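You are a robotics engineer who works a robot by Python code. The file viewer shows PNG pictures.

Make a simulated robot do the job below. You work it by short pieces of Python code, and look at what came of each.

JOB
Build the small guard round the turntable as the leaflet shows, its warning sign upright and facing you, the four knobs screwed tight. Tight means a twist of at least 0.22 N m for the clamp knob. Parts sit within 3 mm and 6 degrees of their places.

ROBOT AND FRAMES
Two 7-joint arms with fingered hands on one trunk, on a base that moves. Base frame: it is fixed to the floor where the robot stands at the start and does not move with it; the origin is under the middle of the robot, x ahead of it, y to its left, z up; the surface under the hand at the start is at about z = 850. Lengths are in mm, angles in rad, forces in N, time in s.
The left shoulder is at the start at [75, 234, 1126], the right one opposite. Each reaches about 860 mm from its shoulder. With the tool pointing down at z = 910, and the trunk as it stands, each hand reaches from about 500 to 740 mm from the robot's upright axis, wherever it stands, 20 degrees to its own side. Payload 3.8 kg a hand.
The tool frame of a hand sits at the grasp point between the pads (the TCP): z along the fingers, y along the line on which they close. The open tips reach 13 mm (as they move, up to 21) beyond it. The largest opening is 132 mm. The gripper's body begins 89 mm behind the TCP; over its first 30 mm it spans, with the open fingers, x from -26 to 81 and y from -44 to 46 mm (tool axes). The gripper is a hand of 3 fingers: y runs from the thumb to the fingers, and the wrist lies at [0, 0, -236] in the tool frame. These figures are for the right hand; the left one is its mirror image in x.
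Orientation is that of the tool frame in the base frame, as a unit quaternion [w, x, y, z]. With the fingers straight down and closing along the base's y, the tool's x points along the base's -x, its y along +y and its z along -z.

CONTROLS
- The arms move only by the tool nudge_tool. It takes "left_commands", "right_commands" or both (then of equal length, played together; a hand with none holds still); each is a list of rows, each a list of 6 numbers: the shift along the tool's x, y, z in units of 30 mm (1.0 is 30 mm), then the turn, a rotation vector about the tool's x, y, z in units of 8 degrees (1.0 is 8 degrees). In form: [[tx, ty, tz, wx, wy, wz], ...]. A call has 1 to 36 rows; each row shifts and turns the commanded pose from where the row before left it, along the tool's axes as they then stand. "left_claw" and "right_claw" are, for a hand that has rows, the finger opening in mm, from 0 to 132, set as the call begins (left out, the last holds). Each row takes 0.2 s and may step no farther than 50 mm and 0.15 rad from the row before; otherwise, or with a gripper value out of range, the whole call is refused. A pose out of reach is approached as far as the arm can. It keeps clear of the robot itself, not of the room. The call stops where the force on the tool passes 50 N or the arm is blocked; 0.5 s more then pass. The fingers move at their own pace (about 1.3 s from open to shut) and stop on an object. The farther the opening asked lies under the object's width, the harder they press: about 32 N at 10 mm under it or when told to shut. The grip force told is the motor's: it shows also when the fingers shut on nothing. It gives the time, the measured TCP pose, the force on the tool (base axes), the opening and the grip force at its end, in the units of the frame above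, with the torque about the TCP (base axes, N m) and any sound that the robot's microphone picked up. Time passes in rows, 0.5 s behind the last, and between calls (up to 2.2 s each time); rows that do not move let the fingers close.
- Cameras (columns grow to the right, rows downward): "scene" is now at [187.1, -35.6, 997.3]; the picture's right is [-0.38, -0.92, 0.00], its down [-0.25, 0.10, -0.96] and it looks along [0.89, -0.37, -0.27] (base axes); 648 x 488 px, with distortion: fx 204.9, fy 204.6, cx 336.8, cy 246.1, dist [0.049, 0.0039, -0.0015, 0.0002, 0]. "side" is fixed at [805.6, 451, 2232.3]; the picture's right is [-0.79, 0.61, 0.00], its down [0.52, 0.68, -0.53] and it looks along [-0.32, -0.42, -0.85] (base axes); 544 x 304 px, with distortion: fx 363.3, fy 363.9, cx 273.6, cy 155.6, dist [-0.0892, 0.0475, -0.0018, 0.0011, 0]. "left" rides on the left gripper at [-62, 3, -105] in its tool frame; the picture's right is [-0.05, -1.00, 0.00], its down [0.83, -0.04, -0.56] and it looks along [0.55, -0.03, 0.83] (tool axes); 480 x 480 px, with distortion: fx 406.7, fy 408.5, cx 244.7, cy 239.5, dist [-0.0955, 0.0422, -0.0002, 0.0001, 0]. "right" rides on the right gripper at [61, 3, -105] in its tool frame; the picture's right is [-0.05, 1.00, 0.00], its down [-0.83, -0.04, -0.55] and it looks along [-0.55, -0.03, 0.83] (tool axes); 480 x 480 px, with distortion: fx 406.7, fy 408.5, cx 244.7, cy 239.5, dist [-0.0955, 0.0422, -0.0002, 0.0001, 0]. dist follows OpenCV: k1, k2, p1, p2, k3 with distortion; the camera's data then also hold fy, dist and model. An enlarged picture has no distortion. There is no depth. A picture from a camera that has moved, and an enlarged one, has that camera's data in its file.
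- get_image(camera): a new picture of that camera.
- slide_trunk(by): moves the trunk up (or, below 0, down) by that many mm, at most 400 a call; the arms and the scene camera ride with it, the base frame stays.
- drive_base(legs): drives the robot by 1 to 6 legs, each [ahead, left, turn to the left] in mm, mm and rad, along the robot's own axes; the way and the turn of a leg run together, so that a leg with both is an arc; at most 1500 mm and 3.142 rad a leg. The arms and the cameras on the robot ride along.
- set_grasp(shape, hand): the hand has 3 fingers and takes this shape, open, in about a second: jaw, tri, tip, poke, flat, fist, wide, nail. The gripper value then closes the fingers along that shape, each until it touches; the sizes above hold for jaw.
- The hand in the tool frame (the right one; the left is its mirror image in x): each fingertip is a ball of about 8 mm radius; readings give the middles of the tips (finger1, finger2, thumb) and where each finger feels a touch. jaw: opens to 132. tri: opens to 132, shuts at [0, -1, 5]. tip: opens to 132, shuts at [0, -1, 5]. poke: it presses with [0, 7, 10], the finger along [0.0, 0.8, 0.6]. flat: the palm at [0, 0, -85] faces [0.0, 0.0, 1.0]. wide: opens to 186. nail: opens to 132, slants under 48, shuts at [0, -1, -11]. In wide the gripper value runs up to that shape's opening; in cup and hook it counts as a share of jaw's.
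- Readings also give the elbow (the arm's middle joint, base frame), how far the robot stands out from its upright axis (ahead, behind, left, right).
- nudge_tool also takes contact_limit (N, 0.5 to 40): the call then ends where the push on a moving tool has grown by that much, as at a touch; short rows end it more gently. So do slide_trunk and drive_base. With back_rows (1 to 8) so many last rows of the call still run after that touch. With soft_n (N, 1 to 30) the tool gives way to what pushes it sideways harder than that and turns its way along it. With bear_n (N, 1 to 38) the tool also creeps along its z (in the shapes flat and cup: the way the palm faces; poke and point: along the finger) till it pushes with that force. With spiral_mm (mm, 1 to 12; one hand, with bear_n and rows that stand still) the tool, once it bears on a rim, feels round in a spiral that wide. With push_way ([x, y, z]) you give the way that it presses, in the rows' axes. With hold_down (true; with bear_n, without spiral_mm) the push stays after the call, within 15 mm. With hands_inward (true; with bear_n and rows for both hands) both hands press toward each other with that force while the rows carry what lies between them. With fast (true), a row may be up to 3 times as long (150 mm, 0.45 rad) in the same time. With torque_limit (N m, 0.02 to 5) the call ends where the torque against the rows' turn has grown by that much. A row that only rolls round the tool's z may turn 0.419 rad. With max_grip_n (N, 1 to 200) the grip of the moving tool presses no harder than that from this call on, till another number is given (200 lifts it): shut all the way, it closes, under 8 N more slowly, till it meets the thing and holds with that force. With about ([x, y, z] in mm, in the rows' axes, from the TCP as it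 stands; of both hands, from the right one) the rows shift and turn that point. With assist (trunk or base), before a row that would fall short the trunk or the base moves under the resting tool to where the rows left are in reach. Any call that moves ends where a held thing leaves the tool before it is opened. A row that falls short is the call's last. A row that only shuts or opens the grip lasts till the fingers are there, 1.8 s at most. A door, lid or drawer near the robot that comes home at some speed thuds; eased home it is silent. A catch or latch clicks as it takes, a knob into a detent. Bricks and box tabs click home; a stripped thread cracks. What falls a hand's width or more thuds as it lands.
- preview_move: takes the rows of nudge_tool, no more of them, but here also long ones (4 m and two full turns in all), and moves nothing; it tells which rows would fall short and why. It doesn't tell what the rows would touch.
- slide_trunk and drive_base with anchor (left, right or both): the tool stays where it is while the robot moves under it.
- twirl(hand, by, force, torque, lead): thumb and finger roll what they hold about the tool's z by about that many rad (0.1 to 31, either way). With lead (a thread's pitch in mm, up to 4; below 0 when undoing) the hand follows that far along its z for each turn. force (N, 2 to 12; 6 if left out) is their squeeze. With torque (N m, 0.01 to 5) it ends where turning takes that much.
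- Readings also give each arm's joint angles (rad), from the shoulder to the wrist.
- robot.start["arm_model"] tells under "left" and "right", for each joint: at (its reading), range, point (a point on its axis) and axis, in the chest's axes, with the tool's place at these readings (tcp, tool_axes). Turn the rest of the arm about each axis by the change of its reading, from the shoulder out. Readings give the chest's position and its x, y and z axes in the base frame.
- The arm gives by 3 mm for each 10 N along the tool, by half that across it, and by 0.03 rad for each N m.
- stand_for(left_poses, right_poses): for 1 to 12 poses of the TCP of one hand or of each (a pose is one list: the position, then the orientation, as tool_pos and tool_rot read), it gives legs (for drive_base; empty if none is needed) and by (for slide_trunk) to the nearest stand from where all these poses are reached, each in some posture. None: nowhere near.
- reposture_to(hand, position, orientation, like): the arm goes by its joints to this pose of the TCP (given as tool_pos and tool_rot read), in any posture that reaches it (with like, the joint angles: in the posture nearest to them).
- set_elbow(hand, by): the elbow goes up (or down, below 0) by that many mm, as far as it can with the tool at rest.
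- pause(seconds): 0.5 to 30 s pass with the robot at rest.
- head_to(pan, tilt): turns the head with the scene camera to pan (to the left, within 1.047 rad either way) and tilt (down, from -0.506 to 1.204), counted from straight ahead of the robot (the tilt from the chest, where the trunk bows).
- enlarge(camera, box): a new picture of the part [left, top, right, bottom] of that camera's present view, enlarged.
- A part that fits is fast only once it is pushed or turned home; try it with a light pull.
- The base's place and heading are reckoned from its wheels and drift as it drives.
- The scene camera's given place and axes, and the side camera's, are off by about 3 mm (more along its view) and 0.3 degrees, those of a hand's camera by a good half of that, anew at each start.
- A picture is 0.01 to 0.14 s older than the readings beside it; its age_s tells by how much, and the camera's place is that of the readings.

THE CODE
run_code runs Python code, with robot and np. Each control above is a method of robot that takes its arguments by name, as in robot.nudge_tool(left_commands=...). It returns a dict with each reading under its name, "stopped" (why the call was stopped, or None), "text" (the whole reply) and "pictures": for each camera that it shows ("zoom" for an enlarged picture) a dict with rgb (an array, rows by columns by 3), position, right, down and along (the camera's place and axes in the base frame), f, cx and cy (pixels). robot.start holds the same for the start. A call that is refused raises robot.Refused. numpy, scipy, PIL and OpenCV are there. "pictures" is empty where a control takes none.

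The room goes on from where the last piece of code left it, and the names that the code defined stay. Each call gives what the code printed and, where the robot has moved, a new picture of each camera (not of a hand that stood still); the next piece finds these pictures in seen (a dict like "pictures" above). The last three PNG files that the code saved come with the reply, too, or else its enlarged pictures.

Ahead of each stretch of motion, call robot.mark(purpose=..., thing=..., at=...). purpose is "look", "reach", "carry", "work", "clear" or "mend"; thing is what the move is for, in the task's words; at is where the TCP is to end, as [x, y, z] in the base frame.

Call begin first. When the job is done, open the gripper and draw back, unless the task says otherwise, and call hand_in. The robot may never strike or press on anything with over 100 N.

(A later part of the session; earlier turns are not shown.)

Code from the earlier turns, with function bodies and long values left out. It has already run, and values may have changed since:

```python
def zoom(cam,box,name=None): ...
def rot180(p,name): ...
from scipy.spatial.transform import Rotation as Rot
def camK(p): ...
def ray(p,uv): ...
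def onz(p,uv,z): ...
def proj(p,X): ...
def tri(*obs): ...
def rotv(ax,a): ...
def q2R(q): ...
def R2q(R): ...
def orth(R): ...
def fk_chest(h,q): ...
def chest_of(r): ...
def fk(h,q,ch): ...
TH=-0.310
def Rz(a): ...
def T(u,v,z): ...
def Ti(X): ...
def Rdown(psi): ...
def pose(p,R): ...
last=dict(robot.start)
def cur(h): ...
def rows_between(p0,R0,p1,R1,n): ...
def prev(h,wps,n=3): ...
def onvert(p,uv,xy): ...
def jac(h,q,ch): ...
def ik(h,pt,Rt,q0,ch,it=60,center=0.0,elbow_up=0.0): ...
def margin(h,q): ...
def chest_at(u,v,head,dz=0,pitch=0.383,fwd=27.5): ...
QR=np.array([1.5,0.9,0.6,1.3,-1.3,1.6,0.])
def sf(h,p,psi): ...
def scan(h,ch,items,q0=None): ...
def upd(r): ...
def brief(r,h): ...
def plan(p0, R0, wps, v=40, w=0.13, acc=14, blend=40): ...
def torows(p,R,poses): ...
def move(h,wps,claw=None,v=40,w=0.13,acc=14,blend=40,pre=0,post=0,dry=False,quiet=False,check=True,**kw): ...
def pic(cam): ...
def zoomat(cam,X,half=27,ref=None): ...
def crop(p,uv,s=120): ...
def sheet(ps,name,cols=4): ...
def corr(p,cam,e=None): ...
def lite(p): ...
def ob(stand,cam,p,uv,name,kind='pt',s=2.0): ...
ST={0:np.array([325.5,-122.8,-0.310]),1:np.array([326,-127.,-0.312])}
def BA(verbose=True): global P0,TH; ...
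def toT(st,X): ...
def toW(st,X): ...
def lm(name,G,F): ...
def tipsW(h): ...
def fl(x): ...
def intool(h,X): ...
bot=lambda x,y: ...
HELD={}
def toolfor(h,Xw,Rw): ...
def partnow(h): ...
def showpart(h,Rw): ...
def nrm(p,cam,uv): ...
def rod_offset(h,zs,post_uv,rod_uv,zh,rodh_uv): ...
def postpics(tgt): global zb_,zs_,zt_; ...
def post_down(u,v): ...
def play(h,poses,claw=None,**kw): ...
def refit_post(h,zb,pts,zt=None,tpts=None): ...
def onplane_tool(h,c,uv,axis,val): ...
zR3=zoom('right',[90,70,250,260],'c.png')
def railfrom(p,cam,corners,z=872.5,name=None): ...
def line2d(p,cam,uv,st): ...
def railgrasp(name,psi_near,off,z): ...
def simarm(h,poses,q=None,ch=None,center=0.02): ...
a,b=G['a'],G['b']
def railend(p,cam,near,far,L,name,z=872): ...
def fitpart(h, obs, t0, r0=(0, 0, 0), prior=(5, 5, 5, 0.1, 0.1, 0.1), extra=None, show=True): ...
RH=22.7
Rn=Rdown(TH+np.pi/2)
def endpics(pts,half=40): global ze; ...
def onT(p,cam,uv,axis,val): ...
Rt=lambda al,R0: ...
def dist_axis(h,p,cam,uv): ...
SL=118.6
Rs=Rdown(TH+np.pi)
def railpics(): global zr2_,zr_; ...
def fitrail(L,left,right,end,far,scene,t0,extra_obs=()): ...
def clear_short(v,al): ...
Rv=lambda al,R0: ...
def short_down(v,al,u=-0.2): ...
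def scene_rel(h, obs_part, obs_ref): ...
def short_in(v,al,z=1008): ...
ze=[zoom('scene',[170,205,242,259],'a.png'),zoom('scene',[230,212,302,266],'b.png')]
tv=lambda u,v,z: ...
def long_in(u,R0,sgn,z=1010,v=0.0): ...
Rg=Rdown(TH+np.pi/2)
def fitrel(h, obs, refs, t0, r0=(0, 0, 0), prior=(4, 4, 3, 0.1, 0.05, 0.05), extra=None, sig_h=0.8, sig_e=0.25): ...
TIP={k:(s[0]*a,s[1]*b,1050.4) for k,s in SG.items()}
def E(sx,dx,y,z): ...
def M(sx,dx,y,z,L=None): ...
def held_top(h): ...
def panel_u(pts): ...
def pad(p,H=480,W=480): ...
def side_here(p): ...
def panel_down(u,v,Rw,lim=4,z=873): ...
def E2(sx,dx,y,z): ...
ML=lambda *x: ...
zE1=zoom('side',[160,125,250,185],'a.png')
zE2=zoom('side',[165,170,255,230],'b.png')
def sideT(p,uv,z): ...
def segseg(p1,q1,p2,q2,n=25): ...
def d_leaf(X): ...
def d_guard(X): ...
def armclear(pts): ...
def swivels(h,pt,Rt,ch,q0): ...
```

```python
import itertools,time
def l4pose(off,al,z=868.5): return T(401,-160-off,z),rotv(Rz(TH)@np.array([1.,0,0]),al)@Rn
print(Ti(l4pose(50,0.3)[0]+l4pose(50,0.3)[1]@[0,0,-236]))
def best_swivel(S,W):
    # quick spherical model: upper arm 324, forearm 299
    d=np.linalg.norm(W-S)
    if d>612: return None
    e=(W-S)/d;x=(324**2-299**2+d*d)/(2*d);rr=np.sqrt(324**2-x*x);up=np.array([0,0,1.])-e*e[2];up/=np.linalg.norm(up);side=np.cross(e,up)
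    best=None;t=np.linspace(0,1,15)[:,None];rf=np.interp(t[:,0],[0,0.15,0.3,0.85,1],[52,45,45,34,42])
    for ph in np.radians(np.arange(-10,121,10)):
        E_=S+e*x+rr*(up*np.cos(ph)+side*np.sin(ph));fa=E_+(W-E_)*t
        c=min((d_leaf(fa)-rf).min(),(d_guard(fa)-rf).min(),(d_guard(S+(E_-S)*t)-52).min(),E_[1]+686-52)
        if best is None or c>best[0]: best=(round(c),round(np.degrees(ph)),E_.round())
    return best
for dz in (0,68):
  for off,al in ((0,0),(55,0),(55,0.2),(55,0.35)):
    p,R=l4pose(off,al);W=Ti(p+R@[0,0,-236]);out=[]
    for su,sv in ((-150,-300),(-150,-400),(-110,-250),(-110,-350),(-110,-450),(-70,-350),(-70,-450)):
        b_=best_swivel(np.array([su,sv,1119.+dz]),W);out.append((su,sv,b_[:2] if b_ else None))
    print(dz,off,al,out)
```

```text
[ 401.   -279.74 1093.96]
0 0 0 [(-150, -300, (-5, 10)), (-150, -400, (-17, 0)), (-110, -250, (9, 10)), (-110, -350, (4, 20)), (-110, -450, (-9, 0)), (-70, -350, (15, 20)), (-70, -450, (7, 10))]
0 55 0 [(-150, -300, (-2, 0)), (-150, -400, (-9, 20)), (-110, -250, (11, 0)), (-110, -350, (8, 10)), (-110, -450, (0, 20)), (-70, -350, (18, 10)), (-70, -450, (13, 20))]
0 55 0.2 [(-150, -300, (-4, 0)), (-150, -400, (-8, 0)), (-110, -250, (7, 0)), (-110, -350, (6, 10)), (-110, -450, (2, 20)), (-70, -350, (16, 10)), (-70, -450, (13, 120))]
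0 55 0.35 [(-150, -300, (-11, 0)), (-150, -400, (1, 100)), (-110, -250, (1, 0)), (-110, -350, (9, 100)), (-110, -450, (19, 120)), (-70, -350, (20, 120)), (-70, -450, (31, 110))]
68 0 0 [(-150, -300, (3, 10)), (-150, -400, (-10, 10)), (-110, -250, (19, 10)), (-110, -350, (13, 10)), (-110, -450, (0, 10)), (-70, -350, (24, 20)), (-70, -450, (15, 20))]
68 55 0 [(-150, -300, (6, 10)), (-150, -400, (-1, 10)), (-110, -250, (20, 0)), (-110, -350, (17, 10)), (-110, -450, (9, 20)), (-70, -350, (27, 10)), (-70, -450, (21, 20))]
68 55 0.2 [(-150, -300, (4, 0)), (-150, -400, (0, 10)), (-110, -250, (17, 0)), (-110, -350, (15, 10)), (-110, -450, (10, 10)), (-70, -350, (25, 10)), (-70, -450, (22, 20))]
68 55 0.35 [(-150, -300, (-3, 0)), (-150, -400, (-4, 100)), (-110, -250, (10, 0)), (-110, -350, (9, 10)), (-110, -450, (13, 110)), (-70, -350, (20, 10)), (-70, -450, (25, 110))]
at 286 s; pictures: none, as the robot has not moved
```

```python
def allsol(h,pt,Rt,ch):
    out=[]
    for q0 in ([2.2,0.9,-1.5,1.2,-1.3,1.4,0.5],[1.5,1.8,-1.2,1.2,-1.3,1.4,0.],[0.3,2.3,0.2,1.2,-0.5,1.2,0.],[2.2,2.0,-2.2,1.2,-0.5,1.2,0.],[-0.5,2.0,0.9,1.2,-0.5,1.2,0.]):
        out+=swivels(h,pt,Rt,ch,q0)
    return out
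t0=time.time()
for st in ((-340,-280,0.9),(-340,-300,1.25),(-320,-300,0.8),(-320,-320,1.25),(-345,-180,1.1)):
  for dz in (0,):
    ch=chest_at(*st,dz=dz);S=Ti(fk('right',QR,ch)[2][1]);cc=Ti(ch[0])
    for off,al in ((50,0),(55,0.35)):
        sw=allsol('right',*l4pose(off,al),ch)
        if not sw: print(st,'none');continue
        cl=[min(armclear(p).values()) for q,p in sw];i=int(np.argmax(cl))
        print(st,dz,off,al,'S',S.round(),'chest-guard',round(d_guard([cc[0],cc[1],1040])[0]),'best',armclear(sw[i][1]),'q',sw[i][0],'E',Ti(sw[i][1][3]).round())
print(time.time()-t0)
```

```text
(-340, -280, 0.9) 0 50 0 S [-110. -371. 1117.] chest-guard 266 best {'leaf': 0, 'guard': 203, 'wall': 22} q [ 2.28  1.45 -2.49  1.25 -0.89  1.07  0.79] E [ 195. -385. 1232.]
(-340, -280, 0.9) 0 55 0.35 S [-110. -371. 1117.] chest-guard 266 best {'leaf': 13, 'guard': 212, 'wall': 22} q [ 0.63  1.27  0.15  1.34 -1.73  1.59  0.84] E [ 181. -486. 1020.]
(-340, -300, 1.25) 0 50 0 S [ -92. -307. 1117.] chest-guard 281 best {'leaf': 10, 'guard': 161, 'wall': 22} q [ 0.01  2.24 -0.65  1.41 -0.48  0.89  0.56] E [ 184. -329. 1272.]
(-340, -300, 1.25) 0 55 0.35 S [ -92. -307. 1117.] chest-guard 281 best {'leaf': 12, 'guard': 166, 'wall': 22} q [-0.23  1.2   0.89  1.47 -1.63  1.54  0.83] E [ 179. -488. 1032.]
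(-320, -300, 0.8) 0 50 0 S [-100. -414. 1117.] chest-guard 259 best {'leaf': 3, 'guard': 243, 'wall': 22} q [ 2.27  1.25 -2.47  1.22 -0.81  1.05  0.82] E [ 203. -392. 1237.]
(-320, -300, 0.8) 0 55 0.35 S [-100. -414. 1117.] chest-guard 259 best {'leaf': 20, 'guard': 249, 'wall': 22} q [ 0.87  1.15 -0.03  1.36 -1.83  1.64  0.91] E [ 195. -495. 1005.]
(-320, -320, 1.25) 0 50 0 S [ -72. -327. 1117.] chest-guard 276 best {'leaf': 15, 'guard': 183, 'wall': 22} q [-0.12  2.34 -0.59  1.48 -0.35  0.82  0.54] E [ 193. -323. 1287.]
(-320, -320, 1.25) 0 55 0.35 S [ -72. -327. 1117.] chest-guard 276 best {'leaf': 21, 'guard': 183, 'wall': 22} q [-0.13  1.14  0.89  1.57 -1.73  1.62  0.91] E [ 196. -497. 1005.]
(-345, -180, 1.1) 0 50 0 S [-101. -224. 1117.] chest-guard 242 best {'leaf': 9, 'guard': 85, 'wall': 22} q [-0.09  2.29 -0.66  1.41 -0.33  0.85  0.3 ] E [ 166. -272. 1279.]
(-345, -180, 1.1) 0 55 0.35 S [-101. -224. 1117.] chest-guard 242 best {'leaf': 0, 'guard': 88, 'wall': 22} q [-0.26  2.33 -0.88  1.4   0.57  0.92 -0.46] E [ 169. -260. 1275.]
4.916686296463013
at 286 s; pictures: none, as the robot has not moved
```

```python
zB_=zoom('left',[40,0,200,160],'a.png')
print(last['stands out'])
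for st in ((-335,-260,0.7),(-335,-260,0.9),(-325,-280,0.6),(-325,-280,0.8),(-310,-280,0.6),(-310,-280,0.8),(-290,-280,0.6)):
  for dz in (0,-80):
    ch=chest_at(*st,dz=dz);S=Ti(fk('right',QR,ch)[2][1]);cc=Ti(ch[0])
    sw=swivels('right',*l4pose(64,0.38),ch,[1.2,1.3,-0.6,1.2,-1.6,1.5,0.8])
    sw=[s for s in sw if s[1][3][2]<1130+dz]
    if not sw: print(st,'none');continue
    cl=[min(armclear(p)['leaf'],armclear(p)['guard']) for q,p in sw];i=int(np.argmax(cl))
    print(st,dz,'S',S.round(),'chest-guard',round(d_guard([cc[0],cc[1],1040])[0]),'best',armclear(sw[i][1]),'q',sw[i][0],'E',Ti(sw[i][1][3]).round(),'| by elbow z',[(int(p[3][2]),c) for (q,p),c in list(zip(sw,cl))[::max(1,len(sw)//4)]])
```

```text
[490.0, 280.0, 379.0, 560.0]
(-335, -260, 0.7) 0 S [-127. -395. 1117.] chest-guard 250 best {'leaf': 20, 'guard': 231, 'wall': 22} q [ 1.01  1.22 -0.28  1.24 -1.66  1.51  0.79] E [ 171. -495. 1036.] | by elbow z [(954, -1), (987, 15), (1036, 20), (1086, 18), (1127, 15)]
(-335, -260, 0.7) -80 S [-127. -395. 1037.] chest-guard 250 best {'leaf': 24, 'guard': 223, 'wall': 22} q [ 1.13  1.22 -0.15  1.23 -1.72  1.73  0.83] E [ 180. -479.  976.] | by elbow z [(933, 16), (955, 22), (982, 24), (1010, 24), (1037, 22)]
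(-335, -260, 0.9) 0 S [-105. -351. 1117.] chest-guard 252 best {'leaf': 22, 'guard': 194, 'wall': 22} q [ 0.5   1.25  0.31  1.39 -1.73  1.61  0.8 ] E [ 173. -489. 1009.] | by elbow z [(943, 7), (974, 18), (1018, 22), (1067, 21), (1115, 17)]
(-335, -260, 0.9) -80 S [-105. -351. 1037.] chest-guard 252 best {'leaf': 27, 'guard': 186, 'wall': 22} q [ 0.61  1.33  0.35  1.38 -1.69  1.77  0.86] E [ 187. -479.  963.] | by elbow z [(930, 24), (954, 26), (980, 27), (1010, 26), (1040, 23)]
(-325, -280, 0.6) 0 S [-132. -435. 1117.] chest-guard 251 best {'leaf': 22, 'guard': 268, 'wall': 22} q [ 1.25  1.12 -0.53  1.17 -1.65  1.47  0.81] E [ 176. -504. 1045.] | by elbow z [(957, -6), (984, 14), (1031, 21), (1085, 21)]
(-325, -280, 0.6) -80 S [-132. -435. 1037.] chest-guard 251 best {'leaf': 26, 'guard': 261, 'wall': 22} q [ 1.33  1.07 -0.33  1.16 -1.77  1.71  0.84] E [ 183. -485.  980.] | by elbow z [(937, 16), (956, 23), (979, 26), (1005, 26), (1031, 25)]
(-325, -280, 0.8) 0 S [-105. -394. 1117.] chest-guard 252 best {'leaf': 26, 'guard': 231, 'wall': 22} q [ 0.78  1.17  0.07  1.36 -1.8   1.63  0.85] E [ 182. -497. 1002.] | by elbow z [(943, 11), (978, 23), (1027, 26), (1078, 25), (1118, 22)]
(-325, -280, 0.8) -80 S [-105. -394. 1037.] chest-guard 252 best {'leaf': 32, 'guard': 223, 'wall': 22} q [ 0.91  1.26  0.07  1.36 -1.73  1.76  0.9 ] E [ 196. -490.  962.] | by elbow z [(926, 28), (953, 31), (986, 31), (1019, 30), (1048, 28)]
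(-310, -280, 0.6) 0 S [-117. -435. 1117.] chest-guard 239 best {'leaf': 26, 'guard': 267, 'wall': 22} q [ 1.15  1.06 -0.35  1.26 -1.77  1.56  0.86] E [ 184. -507. 1021.] | by elbow z [(947, 3), (975, 20), (1020, 26), (1071, 26), (1118, 23)]
(-310, -280, 0.6) -80 S [-117. -435. 1037.] chest-guard 239 best {'leaf': 31, 'guard': 260, 'wall': 22} q [ 1.27  1.07 -0.26  1.25 -1.79  1.74  0.9 ] E [ 194. -491.  968.] | by elbow z [(932, 25), (954, 30), (981, 31), (1009, 31), (1037, 29)]
(-310, -280, 0.8) 0 S [ -90. -394. 1117.] chest-guard 239 best {'leaf': 30, 'guard': 231, 'wall': 22} q [ 0.73  1.17  0.1   1.44 -1.8   1.64  0.89] E [ 192. -505.  997.] | by elbow z [(939, 19), (979, 29), (1033, 30), (1086, 28), (1126, 25)]
(-310, -280, 0.8) -80 S [ -90. -394. 1037.] chest-guard 239 best {'leaf': 36, 'guard': 223, 'wall': 22} q [ 0.88  1.18  0.19  1.44 -1.81  1.85  0.94] E [ 207. -484.  939.] | by elbow z [(924, 34), (955, 36), (991, 35), (1026, 33)]
(-290, -280, 0.6) 0 S [ -97. -435. 1117.] chest-guard 223 best {'leaf': 32, 'guard': 267, 'wall': 22} q [ 1.1   1.08 -0.33  1.37 -1.76  1.55  0.93] E [ 199. -520. 1016.] | by elbow z [(940, 17), (978, 29), (1031, 32), (1085, 30)]
(-290, -280, 0.6) -80 S [ -97. -435. 1037.] chest-guard 223 best {'leaf': 37, 'guard': 260, 'wall': 22} q [ 1.21  1.05 -0.19  1.37 -1.81  1.78  0.96] E [ 210. -498.  954.] | by elbow z [(922, 33), (946, 36), (976, 37), (1007, 36), (1036, 35)]
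at 286 s; pictures: a.png
```

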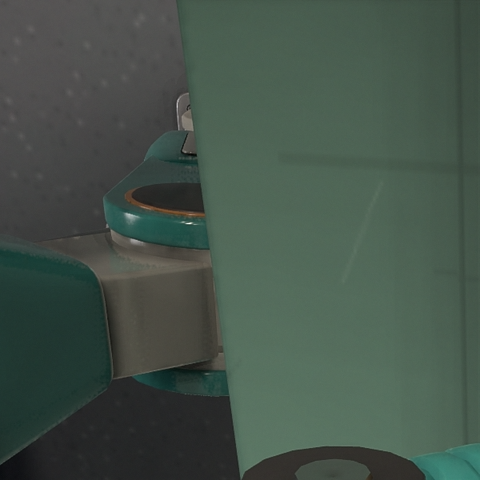

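```python
pl=pic('left');p_,R_=cur('left');K_,d_,Rc_,c_=camK(pl)
def leftcam_at(p,R):
    q=lite(pl);q['position']=p+R@(R_.T@(c_-p_));q['right'],q['down'],q['along']=Rc_@R_@R.T;return corr(q,'left')
c1=leftcam_at(T(-71.2,288.9,1015.1),Rg);c2=leftcam_at(T(-75.8,-1.3,1171.1),R_);c3=corr(zB_,'left')
X,e=tri((c1,(88,122)),(c2,(135,50)),(c3,(180,199)));print('knee disc',Ti(X),e)
c4=leftcam_at(T(-79.7,110,1198.8),Rg);c5=leftcam_at(T(-80.6,109,1012.2),Rg@Rot.from_rotvec([0.011,0.026,-0.027]).as_matrix())
X2,e=tri((c1,(88,122)),(c4,(117,102)),(c5,(88,116)));print('knee disc',Ti(X2),e)
for uv in [(105,205),(0,240),(100,290),(110,385),(0,460),(215,255)]: print(uv,onT(zB_,'left',uv,2,Ti(X)[2]).round())
zoom('side',[315,175,375,235],'a.png')
```

```text
knee disc [-645.74 -218.33 -463.66] [41.05 57.3  45.3 ]
knee disc [-448.32 -119.11   98.76] [120.69  51.79  69.22]
(105, 205) [-784. -263. -464.]
(0, 240) [-934. -315. -464.]
(100, 290) [-812. -372. -464.]
(110, 385) [-823. -504. -464.]
(0, 460) [-1011.  -629.  -464.]
(215, 255) [-647. -317. -464.]
at 286 s; pictures: a.png
```

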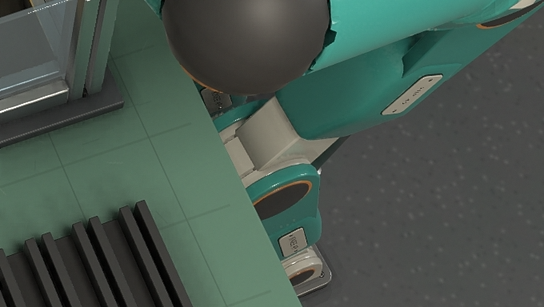

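```python
zK=zoom('side',[315,175,375,235])
cK=side_here(corr(zK,'side'))
for nm,c,uv in (('now',c3,(180,199)),('c1',c1,(88,122)),('c2',c2,(135,50)),('c4',c4,(117,102)),('c5',c5,(88,116))):
    X,e=tri((cK,(283,197)),(c,uv));print(nm,Ti(X),e)
X,e=tri((cK,(305,272)),(c3,(190,118)));print('ankle',Ti(X),e)
print('plate corner',Ti(onz(cK,(331,283),150)),Ti(onz(cK,(331,283),50)))
print(Ti([*last['robot x, y, heading'][:2],0]),last['robot x, y, heading'][2]-TH,last['trunk travel left (down, up)'])
```

```text
now [-860.47 -344.19 -993.68] [28.17 28.17]
c1 [-385.84   75.14  293.99] [3.3 3.3]
c2 [-697.51 -251.3  -713.49] [37.8 37.8]
c4 [ -909.41  -513.09 -1341.59] [82.25 82.25]
c5 [1189.82 1502.45 4781.52] [26.95 26.95]
ankle [ -900.81  -248.1  -1196.29] [25.54 25.54]
plate corner [-443.55  149.81  150.  ] [-478.39  123.63   50.  ]
[-402.11  -22.87    0.  ] -0.003316302527575421 [-417.0, 65.0]
at 286 s; pictures: 502_zoom.png
```

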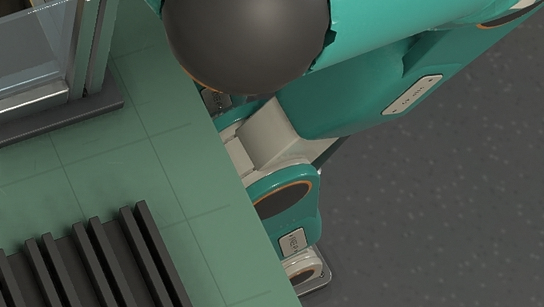

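```python
p,R=cur('left')
robot.mark(purpose='clear',thing='panel with the warning sign',at=fl(T(0,275,1085)))
r=move('left',[(p+[0,0,78],R,22),(T(0,275,1085),Rg)],claw=44,pre=2,acc=10)
railfrom(zR3,'right',[(167,394),(173,434),(366,397),(367,437)],name='s2')
pg,Rr=railgrasp('s2',np.pi/2,0,868.5)
robot.mark(purpose='reach',thing='short upper rail',at=fl(pg))
r=move('right',[(pg+[0,0,100],Rr,40),(pg+[0,0,30],Rr)],post=1,acc=9)
zr_=zoom('right',[100,0,420,320],'a.png')
```

```text
t=290.2 stop=None pos=[408.9, 138.3, 1084.3] T=[  -1.1  277.7 1084.3] F=[-0.3, -0.6, -0.7] M=[-0.01, 0.0, 0.02] w=44.4 g=0.0
   q=[2.316, 1.655, -1.487, 2.009, -1.082, 1.74, 0.878] elbowT=[-206.  483. 1260.] tips=[[-12.0, 30.2, 5.4], [11.9, 29.2, 4.8], [-0.9, -31.5, 4.5]] chest=[-39.3, -29.4, 1119.1]
   left joints allow a turn about the tool's z of: [3.84, -2.094]
s2 centre [ 168.4 -568.8] dir 1.499 len 118.3 w 28.7 28.8
t=293.4 stop=None pos=[301.7, -717.2, 897.2] T=[ 166.  -568.1  897.2] F=[-0.1, -0.7, 0.5] M=[0.01, -0.01, 0.01] w=44.1 g=0.1
   q=[1.815, 1.372, -1.686, 0.897, -1.197, 1.398, -0.056] elbowT=[-123. -507. 1174.] tips=[[11.6, 30.6, 5.1], [-11.9, 29.3, 5.5], [0.4, -30.1, 4.2]] chest=[-39.2, -29.5, 1118.9]
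   right joints allow a turn about the tool's z of: [3.142, -2.967]
at 293 s; pictures: scene, right, left, side, a.png
```

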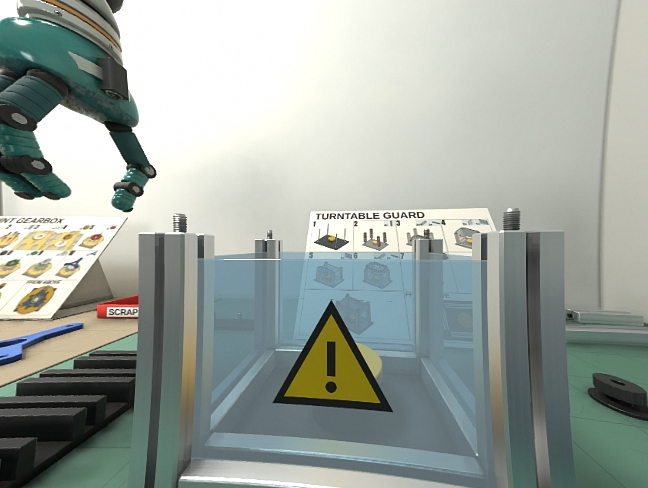

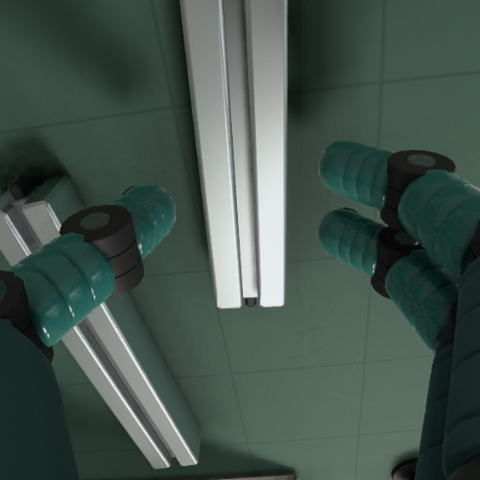

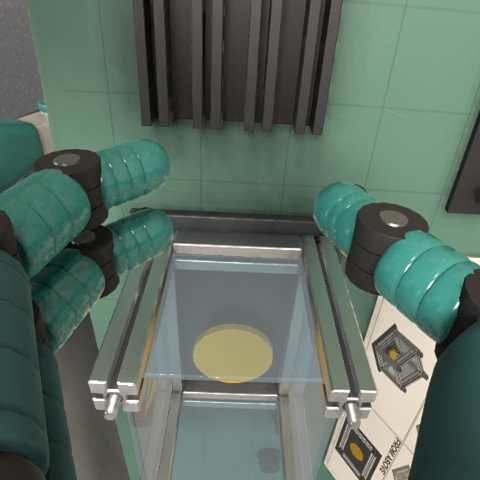

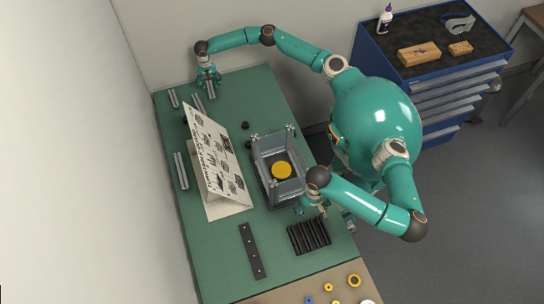

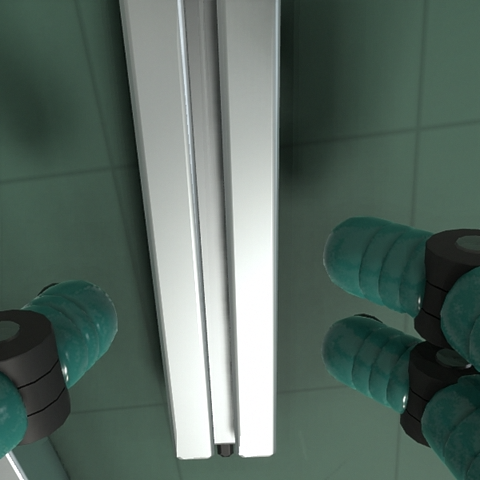

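```python
railend(zr_,'right',[(174,457),(275,454)],[(119,0),(281,0)],SL-0.6,'s2')
pg,Rr=railgrasp('s2',np.pi/2,0,868.5)
r=move('right',[(pg+[0,0,12],Rr,3),(pg,Rr)],v=5,acc=4,contact_limit=5)
assert r['stopped'] is None
HELD['right']=(np.array([0,-0.5,18.5]),np.eye(3))
p,R=cur('right')
robot.mark(purpose='carry',thing='short upper rail',at=fl(toolfor('right',T(0,b,1012),Rs)[0]))
r=move('right',[(p+[0,0,50],R,22),(*toolfor('right',T(50,-300,1068),Rdown(TH+2.5)),70),(*toolfor('right',T(0,-100,1068),Rs),40),(*toolfor('right',T(0,b,1068),Rs),14),toolfor('right',T(0,b,1042),Rs)],claw=0,max_grip_n=25,pre=3,acc=10,v=44,post=1)
showpart('right',Rs)
endpics([T(-50,b,1047),T(55,b,1045)],half=32)
pl=pic('left');shL=sheet([zoomat('left',T(-66,b,1045),half=40,ref=pl),zoomat('left',T(66,b,1045),half=40,ref=pl),zoom('right',[205,320,295,410])],'c.png',3);zr2_=pic('right')
```

```text
s2 [[ 186.18 -510.93]
 [ 156.61 -508.51]] [[ 177.7  -625.36]
 [ 147.81 -621.67]] w 29.662081859133007 (array([ 166.93, -568.55]), 1.4949789431144815, 118.0)
t=295.2 stop=None pos=[302.0, -718.0, 871.0] T=[ 166.6 -568.8  871. ] F=[0.4, -0.3, -0.2] M=[0.02, 0.0, -0.02] w=44.1 g=0.1
   q=[1.759, 1.349, -1.681, 0.885, -1.187, 1.347, -0.061] elbowT=[-120. -499. 1160.] tips=[[11.6, 30.6, 5.1], [-11.9, 29.3, 5.5], [0.4, -30.1, 4.2]] chest=[-39.2, -29.4, 1118.9]
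   right joints allow a turn about the tool's z of: [3.142, -2.967]
t=301.6 stop=None pos=[362.6, -23.1, 1059.7] T=[   5.7  109.9 1059.7] F=[-0.5, 0.3, -0.6] M=[-0.02, -0.02, 0.0] w=24.7 g=24.7
   q=[2.435, 0.396, -1.436, 1.354, -1.07, 1.555, -0.096] elbowT=[ -48. -185. 1287.] tips=[[11.8, 20.0, 4.7], [-12.3, 19.7, 4.9], [-0.2, -20.2, 3.8]] chest=[-38.9, -29.5, 1118.4]
   right_touch: [[12.0, 14.9, 4.5], [-11.7, 14.9, 5.5], [0.1, -15.0, 4.3]]
   right joints allow a turn about the tool's z of: [3.491, -2.967]
part T [   5.67  110.49 1041.2 ] rot err mrad (table axes) [ 3.6  2.6 -7.7]
at 302 s; pictures: scene, right, side, a.png, b.png, c.png
```

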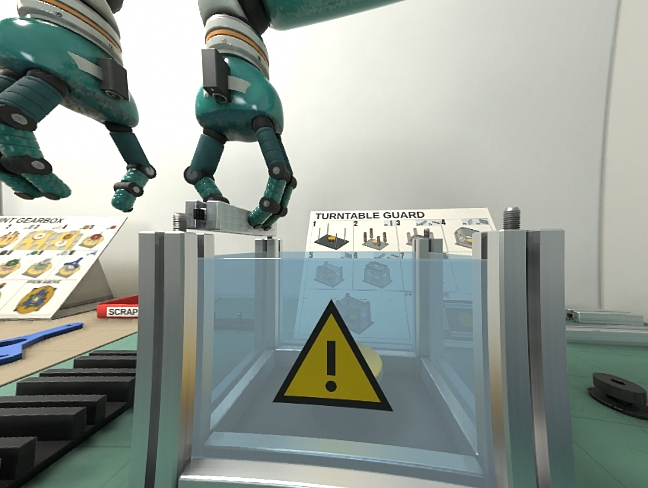

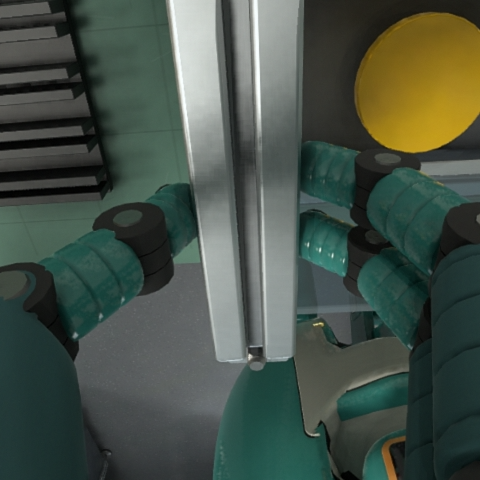

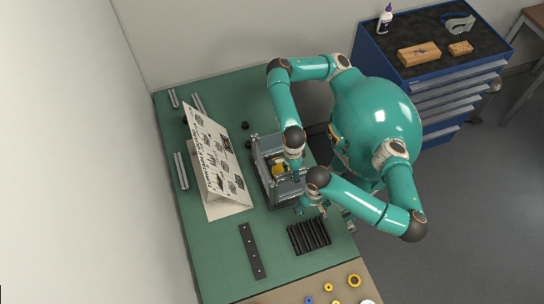

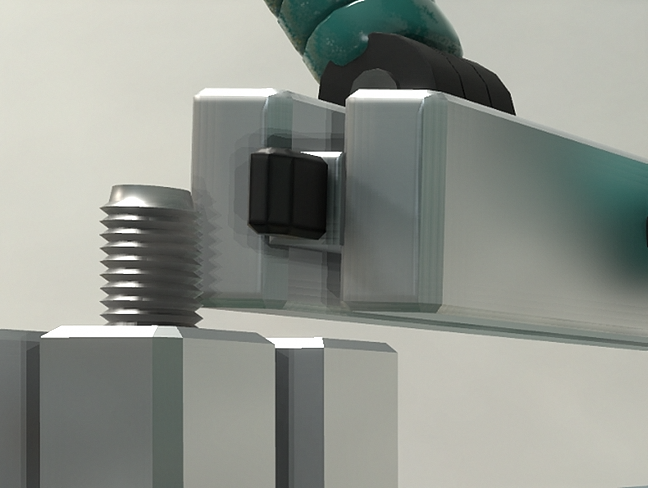

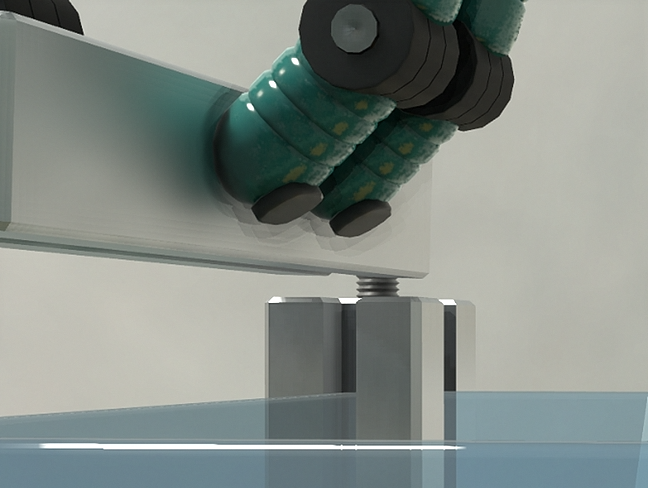

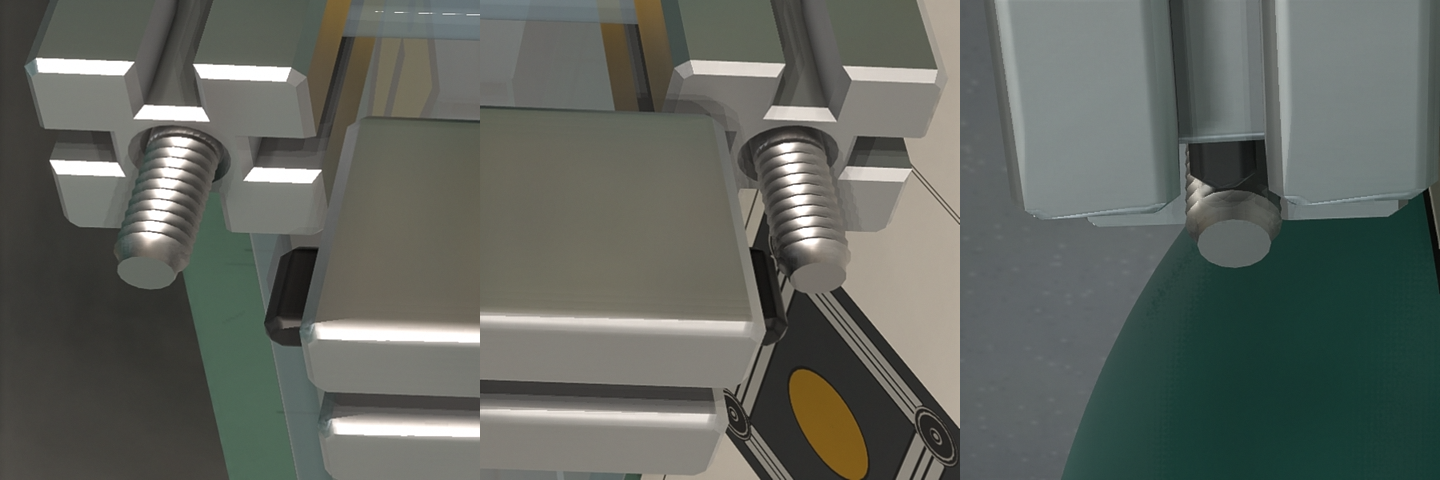

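```python
L=SL
obs=[('scene',ze[0],(443,304),(-L/2+1.4,15,RH-1)),('scene',ze[0],(445,97),(-L/2+1.4,15,1)),('scene',ze[0],(193,97),(-L/2,-13.6,1)),('scene',ze[1],(429,271),(L/2-1.4,15,RH-1)),
('left',shL[0],(347,127),(-L/2,-13.6,RH-1)),('left',shL[0],(301,332),(-L/2,-13.6,1)),('left',shL[1],(724,125),(L/2,-13.6,RH-1)),('left',shL[1],(765,327),(L/2,-13.6,1)),
('right',shL[2],(988,0),(0,-15,1),0),('right',shL[2],(1022,200),(0,-15,1),0),('right',shL[2],(1438,185),(0,15,1),0),('right',shL[2],(1090,214),(-L/2,0,1),1),('right',shL[2],(1350,203),(-L/2,0,1),1),('right',zr2_,(165,0),(0,-15,1),0),('right',zr2_,(305,0),(0,15,1),0)]
refs=[('scene',ze[0],(152,189),TIP['A']),('scene',ze[1],(378,288),(a,b,0),2),('left',shL[0],(146,272),TIP['A']),('left',shL[1],(818,277),TIP['B']),('right',shL[2],(1234,243),TIP['A'])]
tp,Rp,_=fitrel('right',obs,refs,(0,-0.5,-2),prior=(4,4,3,0.05,0.05,0.05))
HELD['right']=(tp+Rp@[0,0,RH],Rp);showpart('right',Rs)
```

```text
t [-1.14  0.61 -4.17] rot(mrad) [36.64 -1.77 -1.8 ] extra [] res [[-0.2, -0.7], [0.4, 0.8], [-0.1, -0.1], [-0.0, -0.0], [-0.2, 0.6], [-0.1, -0.6], [0.1, 0.5], [-0.0, -0.4], [0.0], [-0.4], [0.3], [0.1], [-0.3], [0.3], [-0.3], ('ref', [-0.2, 0.0]), ('ref', [0.1]), ('ref', [0.2, -0.1]), ('ref', [0.1, -0.0]), ('ref', [0.2, 0.3])] {'left': array([-0.5, -0.2,  0.1]), 'right': array([-0.2, -1.6,  0.4]), 'scene': array([0.7, 0.6, 0. ])}
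part T [   4.49  110.23 1041.19] rot err mrad (table axes) [40.3  4.2 -5.9]
at 302 s; pictures: none, as the robot has not moved
```

```python
def top_in(u,v,Rw,lim=5):
    X,_=partnow('right')
    r=move('right',[(*toolfor('right',T(u,v,max(X[2]-2,1041)),Rw),0.3),(*toolfor('right',T(u,v,1030),Rw),1),toolfor('right',T(u,v,1005),Rw)],v=4,acc=1.5,contact_limit=lim)
    showpart('right',Rw);return r
r=top_in(0.0,109.9,Rs)
endpics([T(-50,b,1030),T(55,b,1030)],half=32)
pl=pic('left');shL=sheet([zoomat('left',T(-66,b,1035),half=40,ref=pl),zoomat('left',T(66,b,1035),half=40,ref=pl),zoom('right',[195,330,315,450])],'c.png',3)
```

```text
t=304.4 stop=stopped in row 12 (right hand): the force on the tool changed by as much as was asked; the commanded pose now lies on the row's line, as far along as the tool got pos=[357.7, -20.5, 1030.1] T=[   0.2  110.9 1030.1] F=[0.4, 0.7, 0.3] M=[0.0, 0.0, 0.07] w=25.1 g=24.6
   q=[2.412, 0.363, -1.466, 1.379, -1.1, 1.541, -0.072] elbowT=[ -49. -173. 1275.] tips=[[11.8, 20.0, 4.7], [-12.3, 19.7, 4.9], [-0.2, -20.2, 3.8]] chest=[-39.1, -29.4, 1118.4]
   right_touch: [[12.0, 15.8, 5.2], [-11.8, 14.7, 5.6], [0.5, -15.6, 4.4]]
   right joints allow a turn about the tool's z of: [3.491, -2.967]
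   stopped in row 12 (right hand): the force on the tool changed by as much as was asked; the commanded pose now lies on the row's line, as far along as the tool got
part T [  -0.89  110.34 1011.59] rot err mrad (table axes) [-3.5 -0.7 -1.9]
at 304 s; pictures: scene, right, side, a.png, b.png, c.png
```

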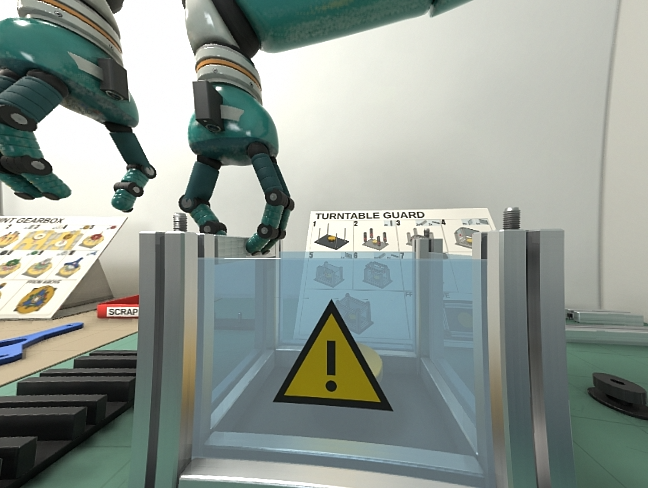

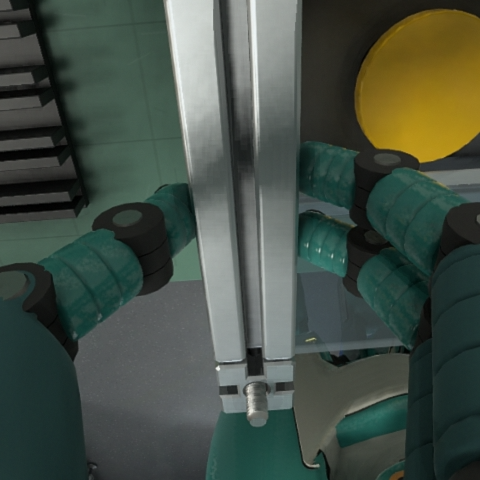

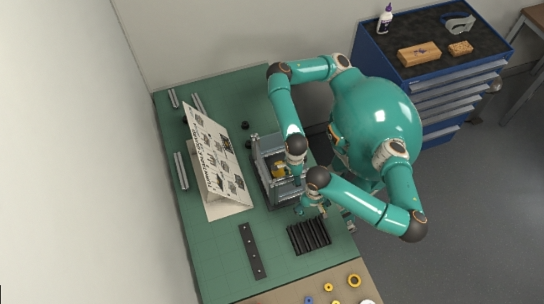

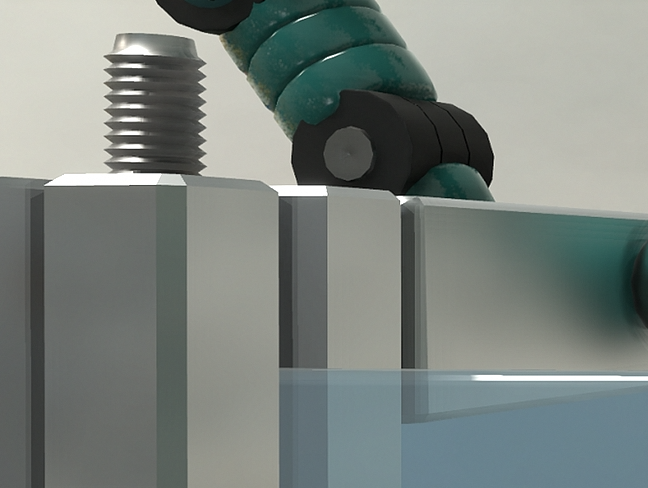

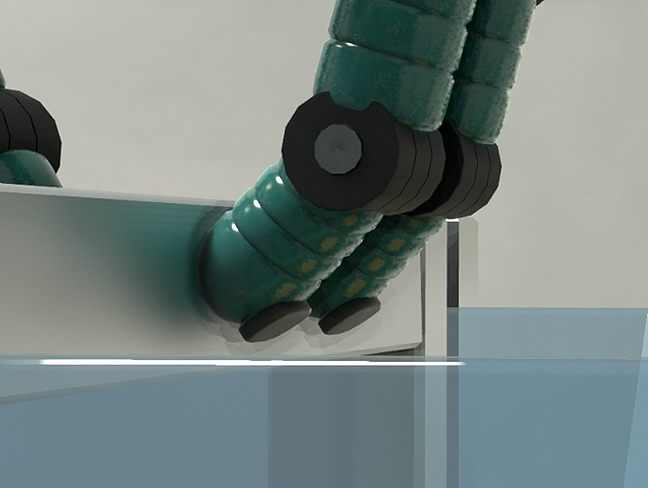

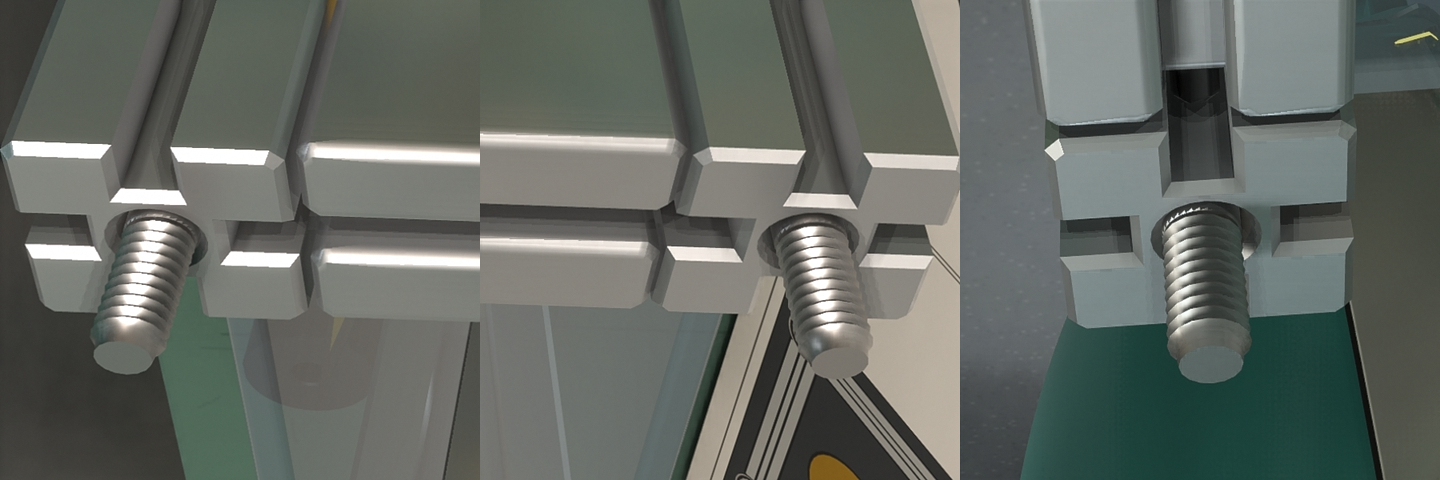

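```python
def swiv(pts):
    S,E_,W=pts[1],pts[3],pts[5];e=(W-S)/np.linalg.norm(W-S);up=np.array([0,0,1.])-e*e[2];up/=np.linalg.norm(up);d=E_-S
    return float(np.degrees(np.arctan2(d@np.cross(e,up),d@up)))
# how the controller moved the elbow in logged moves vs. my model
for q in ([1.759,1.349,-1.681,0.885,-1.187,1.347,-0.061],[2.435,0.396,-1.436,1.354,-1.07,1.555,-0.096],[2.4,1.545,-1.569,1.943,-1.077,1.716,0.909],[1.864,0.771,-1.333,1.747,-1.553,1.478,-1.775],[1.424,2.204,-1.475,2.143,-1.354,1.073,-2.531],[2.082,0.311,-1.449,1.613,-1.475,1.415,0.164],[1.312,1.958,-1.34,1.623,-1.237,1.178,-1.613],[1.798,0.976,-1.3,2.21,-1.58,1.501,0.061],[1.714,1.37,-1.342,2.278,-1.555,1.396,1.302],[2.121,0.435,-1.513,1.902,-1.436,1.354,1.883]):
    print(round(swiv(fk('right',q,chest_of(last))[2])),end=' ')
print()
def atswivel(h,pt,Rt,ch,ph,q0=(1.5,1.3,-1.0,1.4,-1.5,1.5,0.5)):
    sw=swivels(h,pt,Rt,ch,q0)
    if not sw: return None
    return min(sw,key=lambda s:abs(swiv(s[1])-ph))
items=[('l4',*l4pose(64,0.38),100),('l1',T(244,-475,868),Rn,70),('s1',T(356,-575,868),Rn,65),('k2',T(318,-432,875),Rn,70),('near',T(-75,0,1080),Rn,65),('far',T(75,-64,1080),l4pose(0,0.38)[1],70),('right',T(0,-110,1080),Rs,70),('mid',T(130,-330,1080),Rn,70)]
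for st in ((-340,-200,0.8),(-335,-220,0.8),(-330,-200,0.95),(-325,-230,0.75),(-315,-230,0.8),(-315,-200,0.9)):
    ch=chest_at(*st,dz=3);cc=Ti(ch[0]);print(st,'S',Ti(fk('right',QR,ch)[2][1]).round(),'chest-guard',round(d_guard([cc[0],cc[1],1040])[0]))
    s=''
    for nm,pt,Rt_,ph in items:
        o=atswivel('right',pt,Rt_,ch,ph)
        if o is None: s+=f' {nm}:none';continue
        c=armclear(o[1]);s+=f" {nm}:({round(swiv(o[1]))},L{c['leaf']},W{c['wall']},m{margin('right',o[0]).min():.2f})"
    print(s)
```

```text
65 67 82 86 59 79 61 86 80 74 
(-340, -200, 0.8) S [-120. -314. 1120.] chest-guard 235
 l4:(99,L11,W22,m0.62) l1:(70,L118,W28,m0.07) s1:(65,L212,W65,m0.30) k2:(70,L65,W66,m0.32) near:(66,L234,W290,m0.42) far:(79,L216,W190,m0.10) right:(70,L225,W257,m0.17) mid:(81,L229,W50,m0.07)
(-335, -220, 0.8) S [-115. -334. 1120.] chest-guard 236
 l4:(101,L15,W22,m0.60) l1:(70,L118,W10,m0.09) s1:(64,L212,W44,m0.32) k2:(70,L65,W49,m0.34) near:(65,L237,W293,m0.43) far:(74,L222,W190,m0.09) right:(71,L212,W264,m0.21) mid:(74,L229,W44,m0.06)
(-330, -200, 0.95) S [ -95. -280. 1120.] chest-guard 228
 l4:(68,L0,W22,m0.09) l1:(7,L118,W169,m0.05) s1:(64,L209,W67,m0.10) k2:(71,L65,W79,m0.06) near:(65,L222,W266,m0.30) far:(69,L238,W186,m0.14) right:(76,L186,W244,m0.05) mid:none
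(-325, -230, 0.75) S [-111. -355. 1120.] chest-guard 229
 l4:(101,L19,W22,m0.61) l1:(71,L118,W-8,m0.16) s1:(65,L212,W22,m0.36) k2:(70,L65,W34,m0.41) near:(66,L233,W282,m0.46) far:(70,L227,W191,m0.18) right:(70,L208,W259,m0.26) mid:(70,L229,W36,m0.13)
(-315, -230, 0.8) S [ -95. -344. 1120.] chest-guard 220
 l4:(99,L22,W22,m0.64) l1:(70,L118,W-3,m0.06) s1:(64,L212,W25,m0.27) k2:(69,L65,W35,m0.31) near:(65,L226,W281,m0.45) far:(71,L219,W195,m0.09) right:(69,L201,W245,m0.21) mid:(75,L229,W33,m0.07)
(-315, -200, 0.9) S [ -85. -291. 1120.] chest-guard 212
 l4:(65,L4,W22,m0.07) l1:(14,L118,W169,m0.03) s1:(66,L212,W66,m0.11) k2:(71,L65,W66,m0.10) near:(65,L221,W262,m0.33) far:(86,L165,W206,m0.07) right:(70,L201,W243,m0.07) mid:(105,L229,W52,m0.00)
at 304 s; pictures: none, as the robot has not moved
```

```python
items=[('l1',T(244,-475,868),Rn,85),('s1',T(356,-560,868),Rn,85),('s1h',T(356,-560,930),Rn,85),('k2',T(318,-432,875),Rn,85),('near',T(-75,0,1080),Rn,70),('far',T(75,-64,1080),l4pose(0,0.38)[1],70),('right',T(0,-110,1080),Rs,70),('mid',T(130,-330,1080),Rn,80),('k1',T(68,-305,875),Rn,85),('k3',T(82,-196,875),Rn,80),('D',T(-75,-110,1070),Rn,70),('C',T(75,-110,1070),Rn,70),('B',T(75,110,1070),Rn,70)]
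for st in ((-345,-120,0.5),(-335,-140,0.45),(-330,-160,0.35),(-330,-110,0.5),(-325,-180,0.3),(-320,-130,0.35)):
    ch=chest_at(*st,dz=3);cc=Ti(ch[0]);print(st,'S',Ti(fk('right',QR,ch)[2][1]).round(),'chest-guard',round(d_guard([cc[0],cc[1],1040])[0]))
    s=''
    for nm,pt,Rt_,ph in items:
        o=atswivel('right',pt,Rt_,ch,ph)
        if o is None: s+=f' {nm}:none';continue
        c=armclear(o[1]);s+=f" {nm}:({round(swiv(o[1]))},L{c['leaf']},W{c['wall']},m{margin('right',o[0]).min():.2f})"
    print(s)
```

```text
(-345, -120, 0.5) S [-168. -294. 1120.] chest-guard 229
 l1:(81,L118,W53,m0.07) s1:(86,L190,W67,m0.48) s1h:(84,L196,W67,m0.40) k2:(86,L65,W91,m0.49) near:(70,L239,W315,m0.39) far:(71,L258,W184,m0.15) right:(70,L272,W234,m0.20) mid:(79,L229,W75,m0.33) k1:(39,L170,W148,m0.00) k3:(80,L158,W144,m0.07) D:(70,L250,W275,m0.05) C:(71,L260,W225,m0.34) B:(69,L226,W317,m0.43)
(-335, -140, 0.45) S [-167. -322. 1120.] chest-guard 218
 l1:(71,L118,W36,m0.10) s1:(84,L197,W67,m0.50) s1h:(85,L203,W67,m0.40) k2:(85,L65,W71,m0.50) near:(69,L245,W316,m0.48) far:(70,L258,W183,m0.32) right:(70,L257,W239,m0.27) mid:(79,L229,W57,m0.32) k1:(61,L170,W71,m0.01) k3:(80,L158,W145,m0.11) D:(70,L239,W282,m0.12) C:(71,L251,W225,m0.42) B:(70,L225,W316,m0.39)
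(-330, -160, 0.35) S [-181. -358. 1120.] chest-guard 213
 l1:(85,L118,W1,m0.52) s1:(85,L197,W57,m0.50) s1h:(85,L203,W60,m0.41) k2:(85,L65,W57,m0.50) near:(69,L258,W280,m0.48) far:(70,L258,W183,m0.43) right:(70,L258,W237,m0.39) mid:(81,L229,W43,m0.07) k1:(79,L170,W37,m0.02) k3:(79,L158,W146,m0.21) D:(71,L244,W275,m0.24) C:(70,L252,W225,m0.49) B:(69,L248,W280,m0.37)
(-330, -110, 0.5) S [-153. -284. 1120.] chest-guard 214
 l1:(85,L118,W55,m0.14) s1:(86,L192,W67,m0.48) s1h:(85,L197,W67,m0.39) k2:(86,L65,W89,m0.48) near:(70,L233,W303,m0.34) far:(70,L258,W184,m0.05) right:(70,L259,W238,m0.15) mid:(81,L229,W77,m0.32) k1:none k3:(79,L158,W144,m0.01) D:(72,L224,W292,m0.01) C:(70,L257,W225,m0.30) B:(69,L215,W301,m0.44)
(-325, -180, 0.3) S [-186. -386. 1120.] chest-guard 212
 l1:(85,L118,W-15,m0.51) s1:(85,L197,W38,m0.50) s1h:(85,L203,W40,m0.42) k2:(86,L65,W44,m0.50) near:(71,L255,W253,m0.43) far:(70,L257,W183,m0.51) right:(70,L255,W238,m0.47) mid:(80,L229,W35,m0.35) k1:(86,L170,W31,m0.07) k3:(79,L158,W147,m0.28) D:(70,L251,W253,m0.33) C:(70,L250,W225,m0.47) B:(71,L259,W253,m0.32)
(-320, -130, 0.35) S [-171. -328. 1120.] chest-guard 202
 l1:(86,L118,W18,m0.49) s1:(85,L197,W67,m0.49) s1h:(86,L203,W67,m0.40) k2:(85,L65,W70,m0.50) near:(71,L239,W310,m0.45) far:(70,L258,W183,m0.34) right:(70,L259,W238,m0.29) mid:(88,L229,W51,m0.06) k1:(83,L170,W38,m0.00) k3:(80,L158,W145,m0.13) D:(69,L248,W277,m0.14) C:(70,L254,W225,m0.45) B:(70,L231,W310,m0.40)
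at 304 s; pictures: none, as the robot has not moved
```

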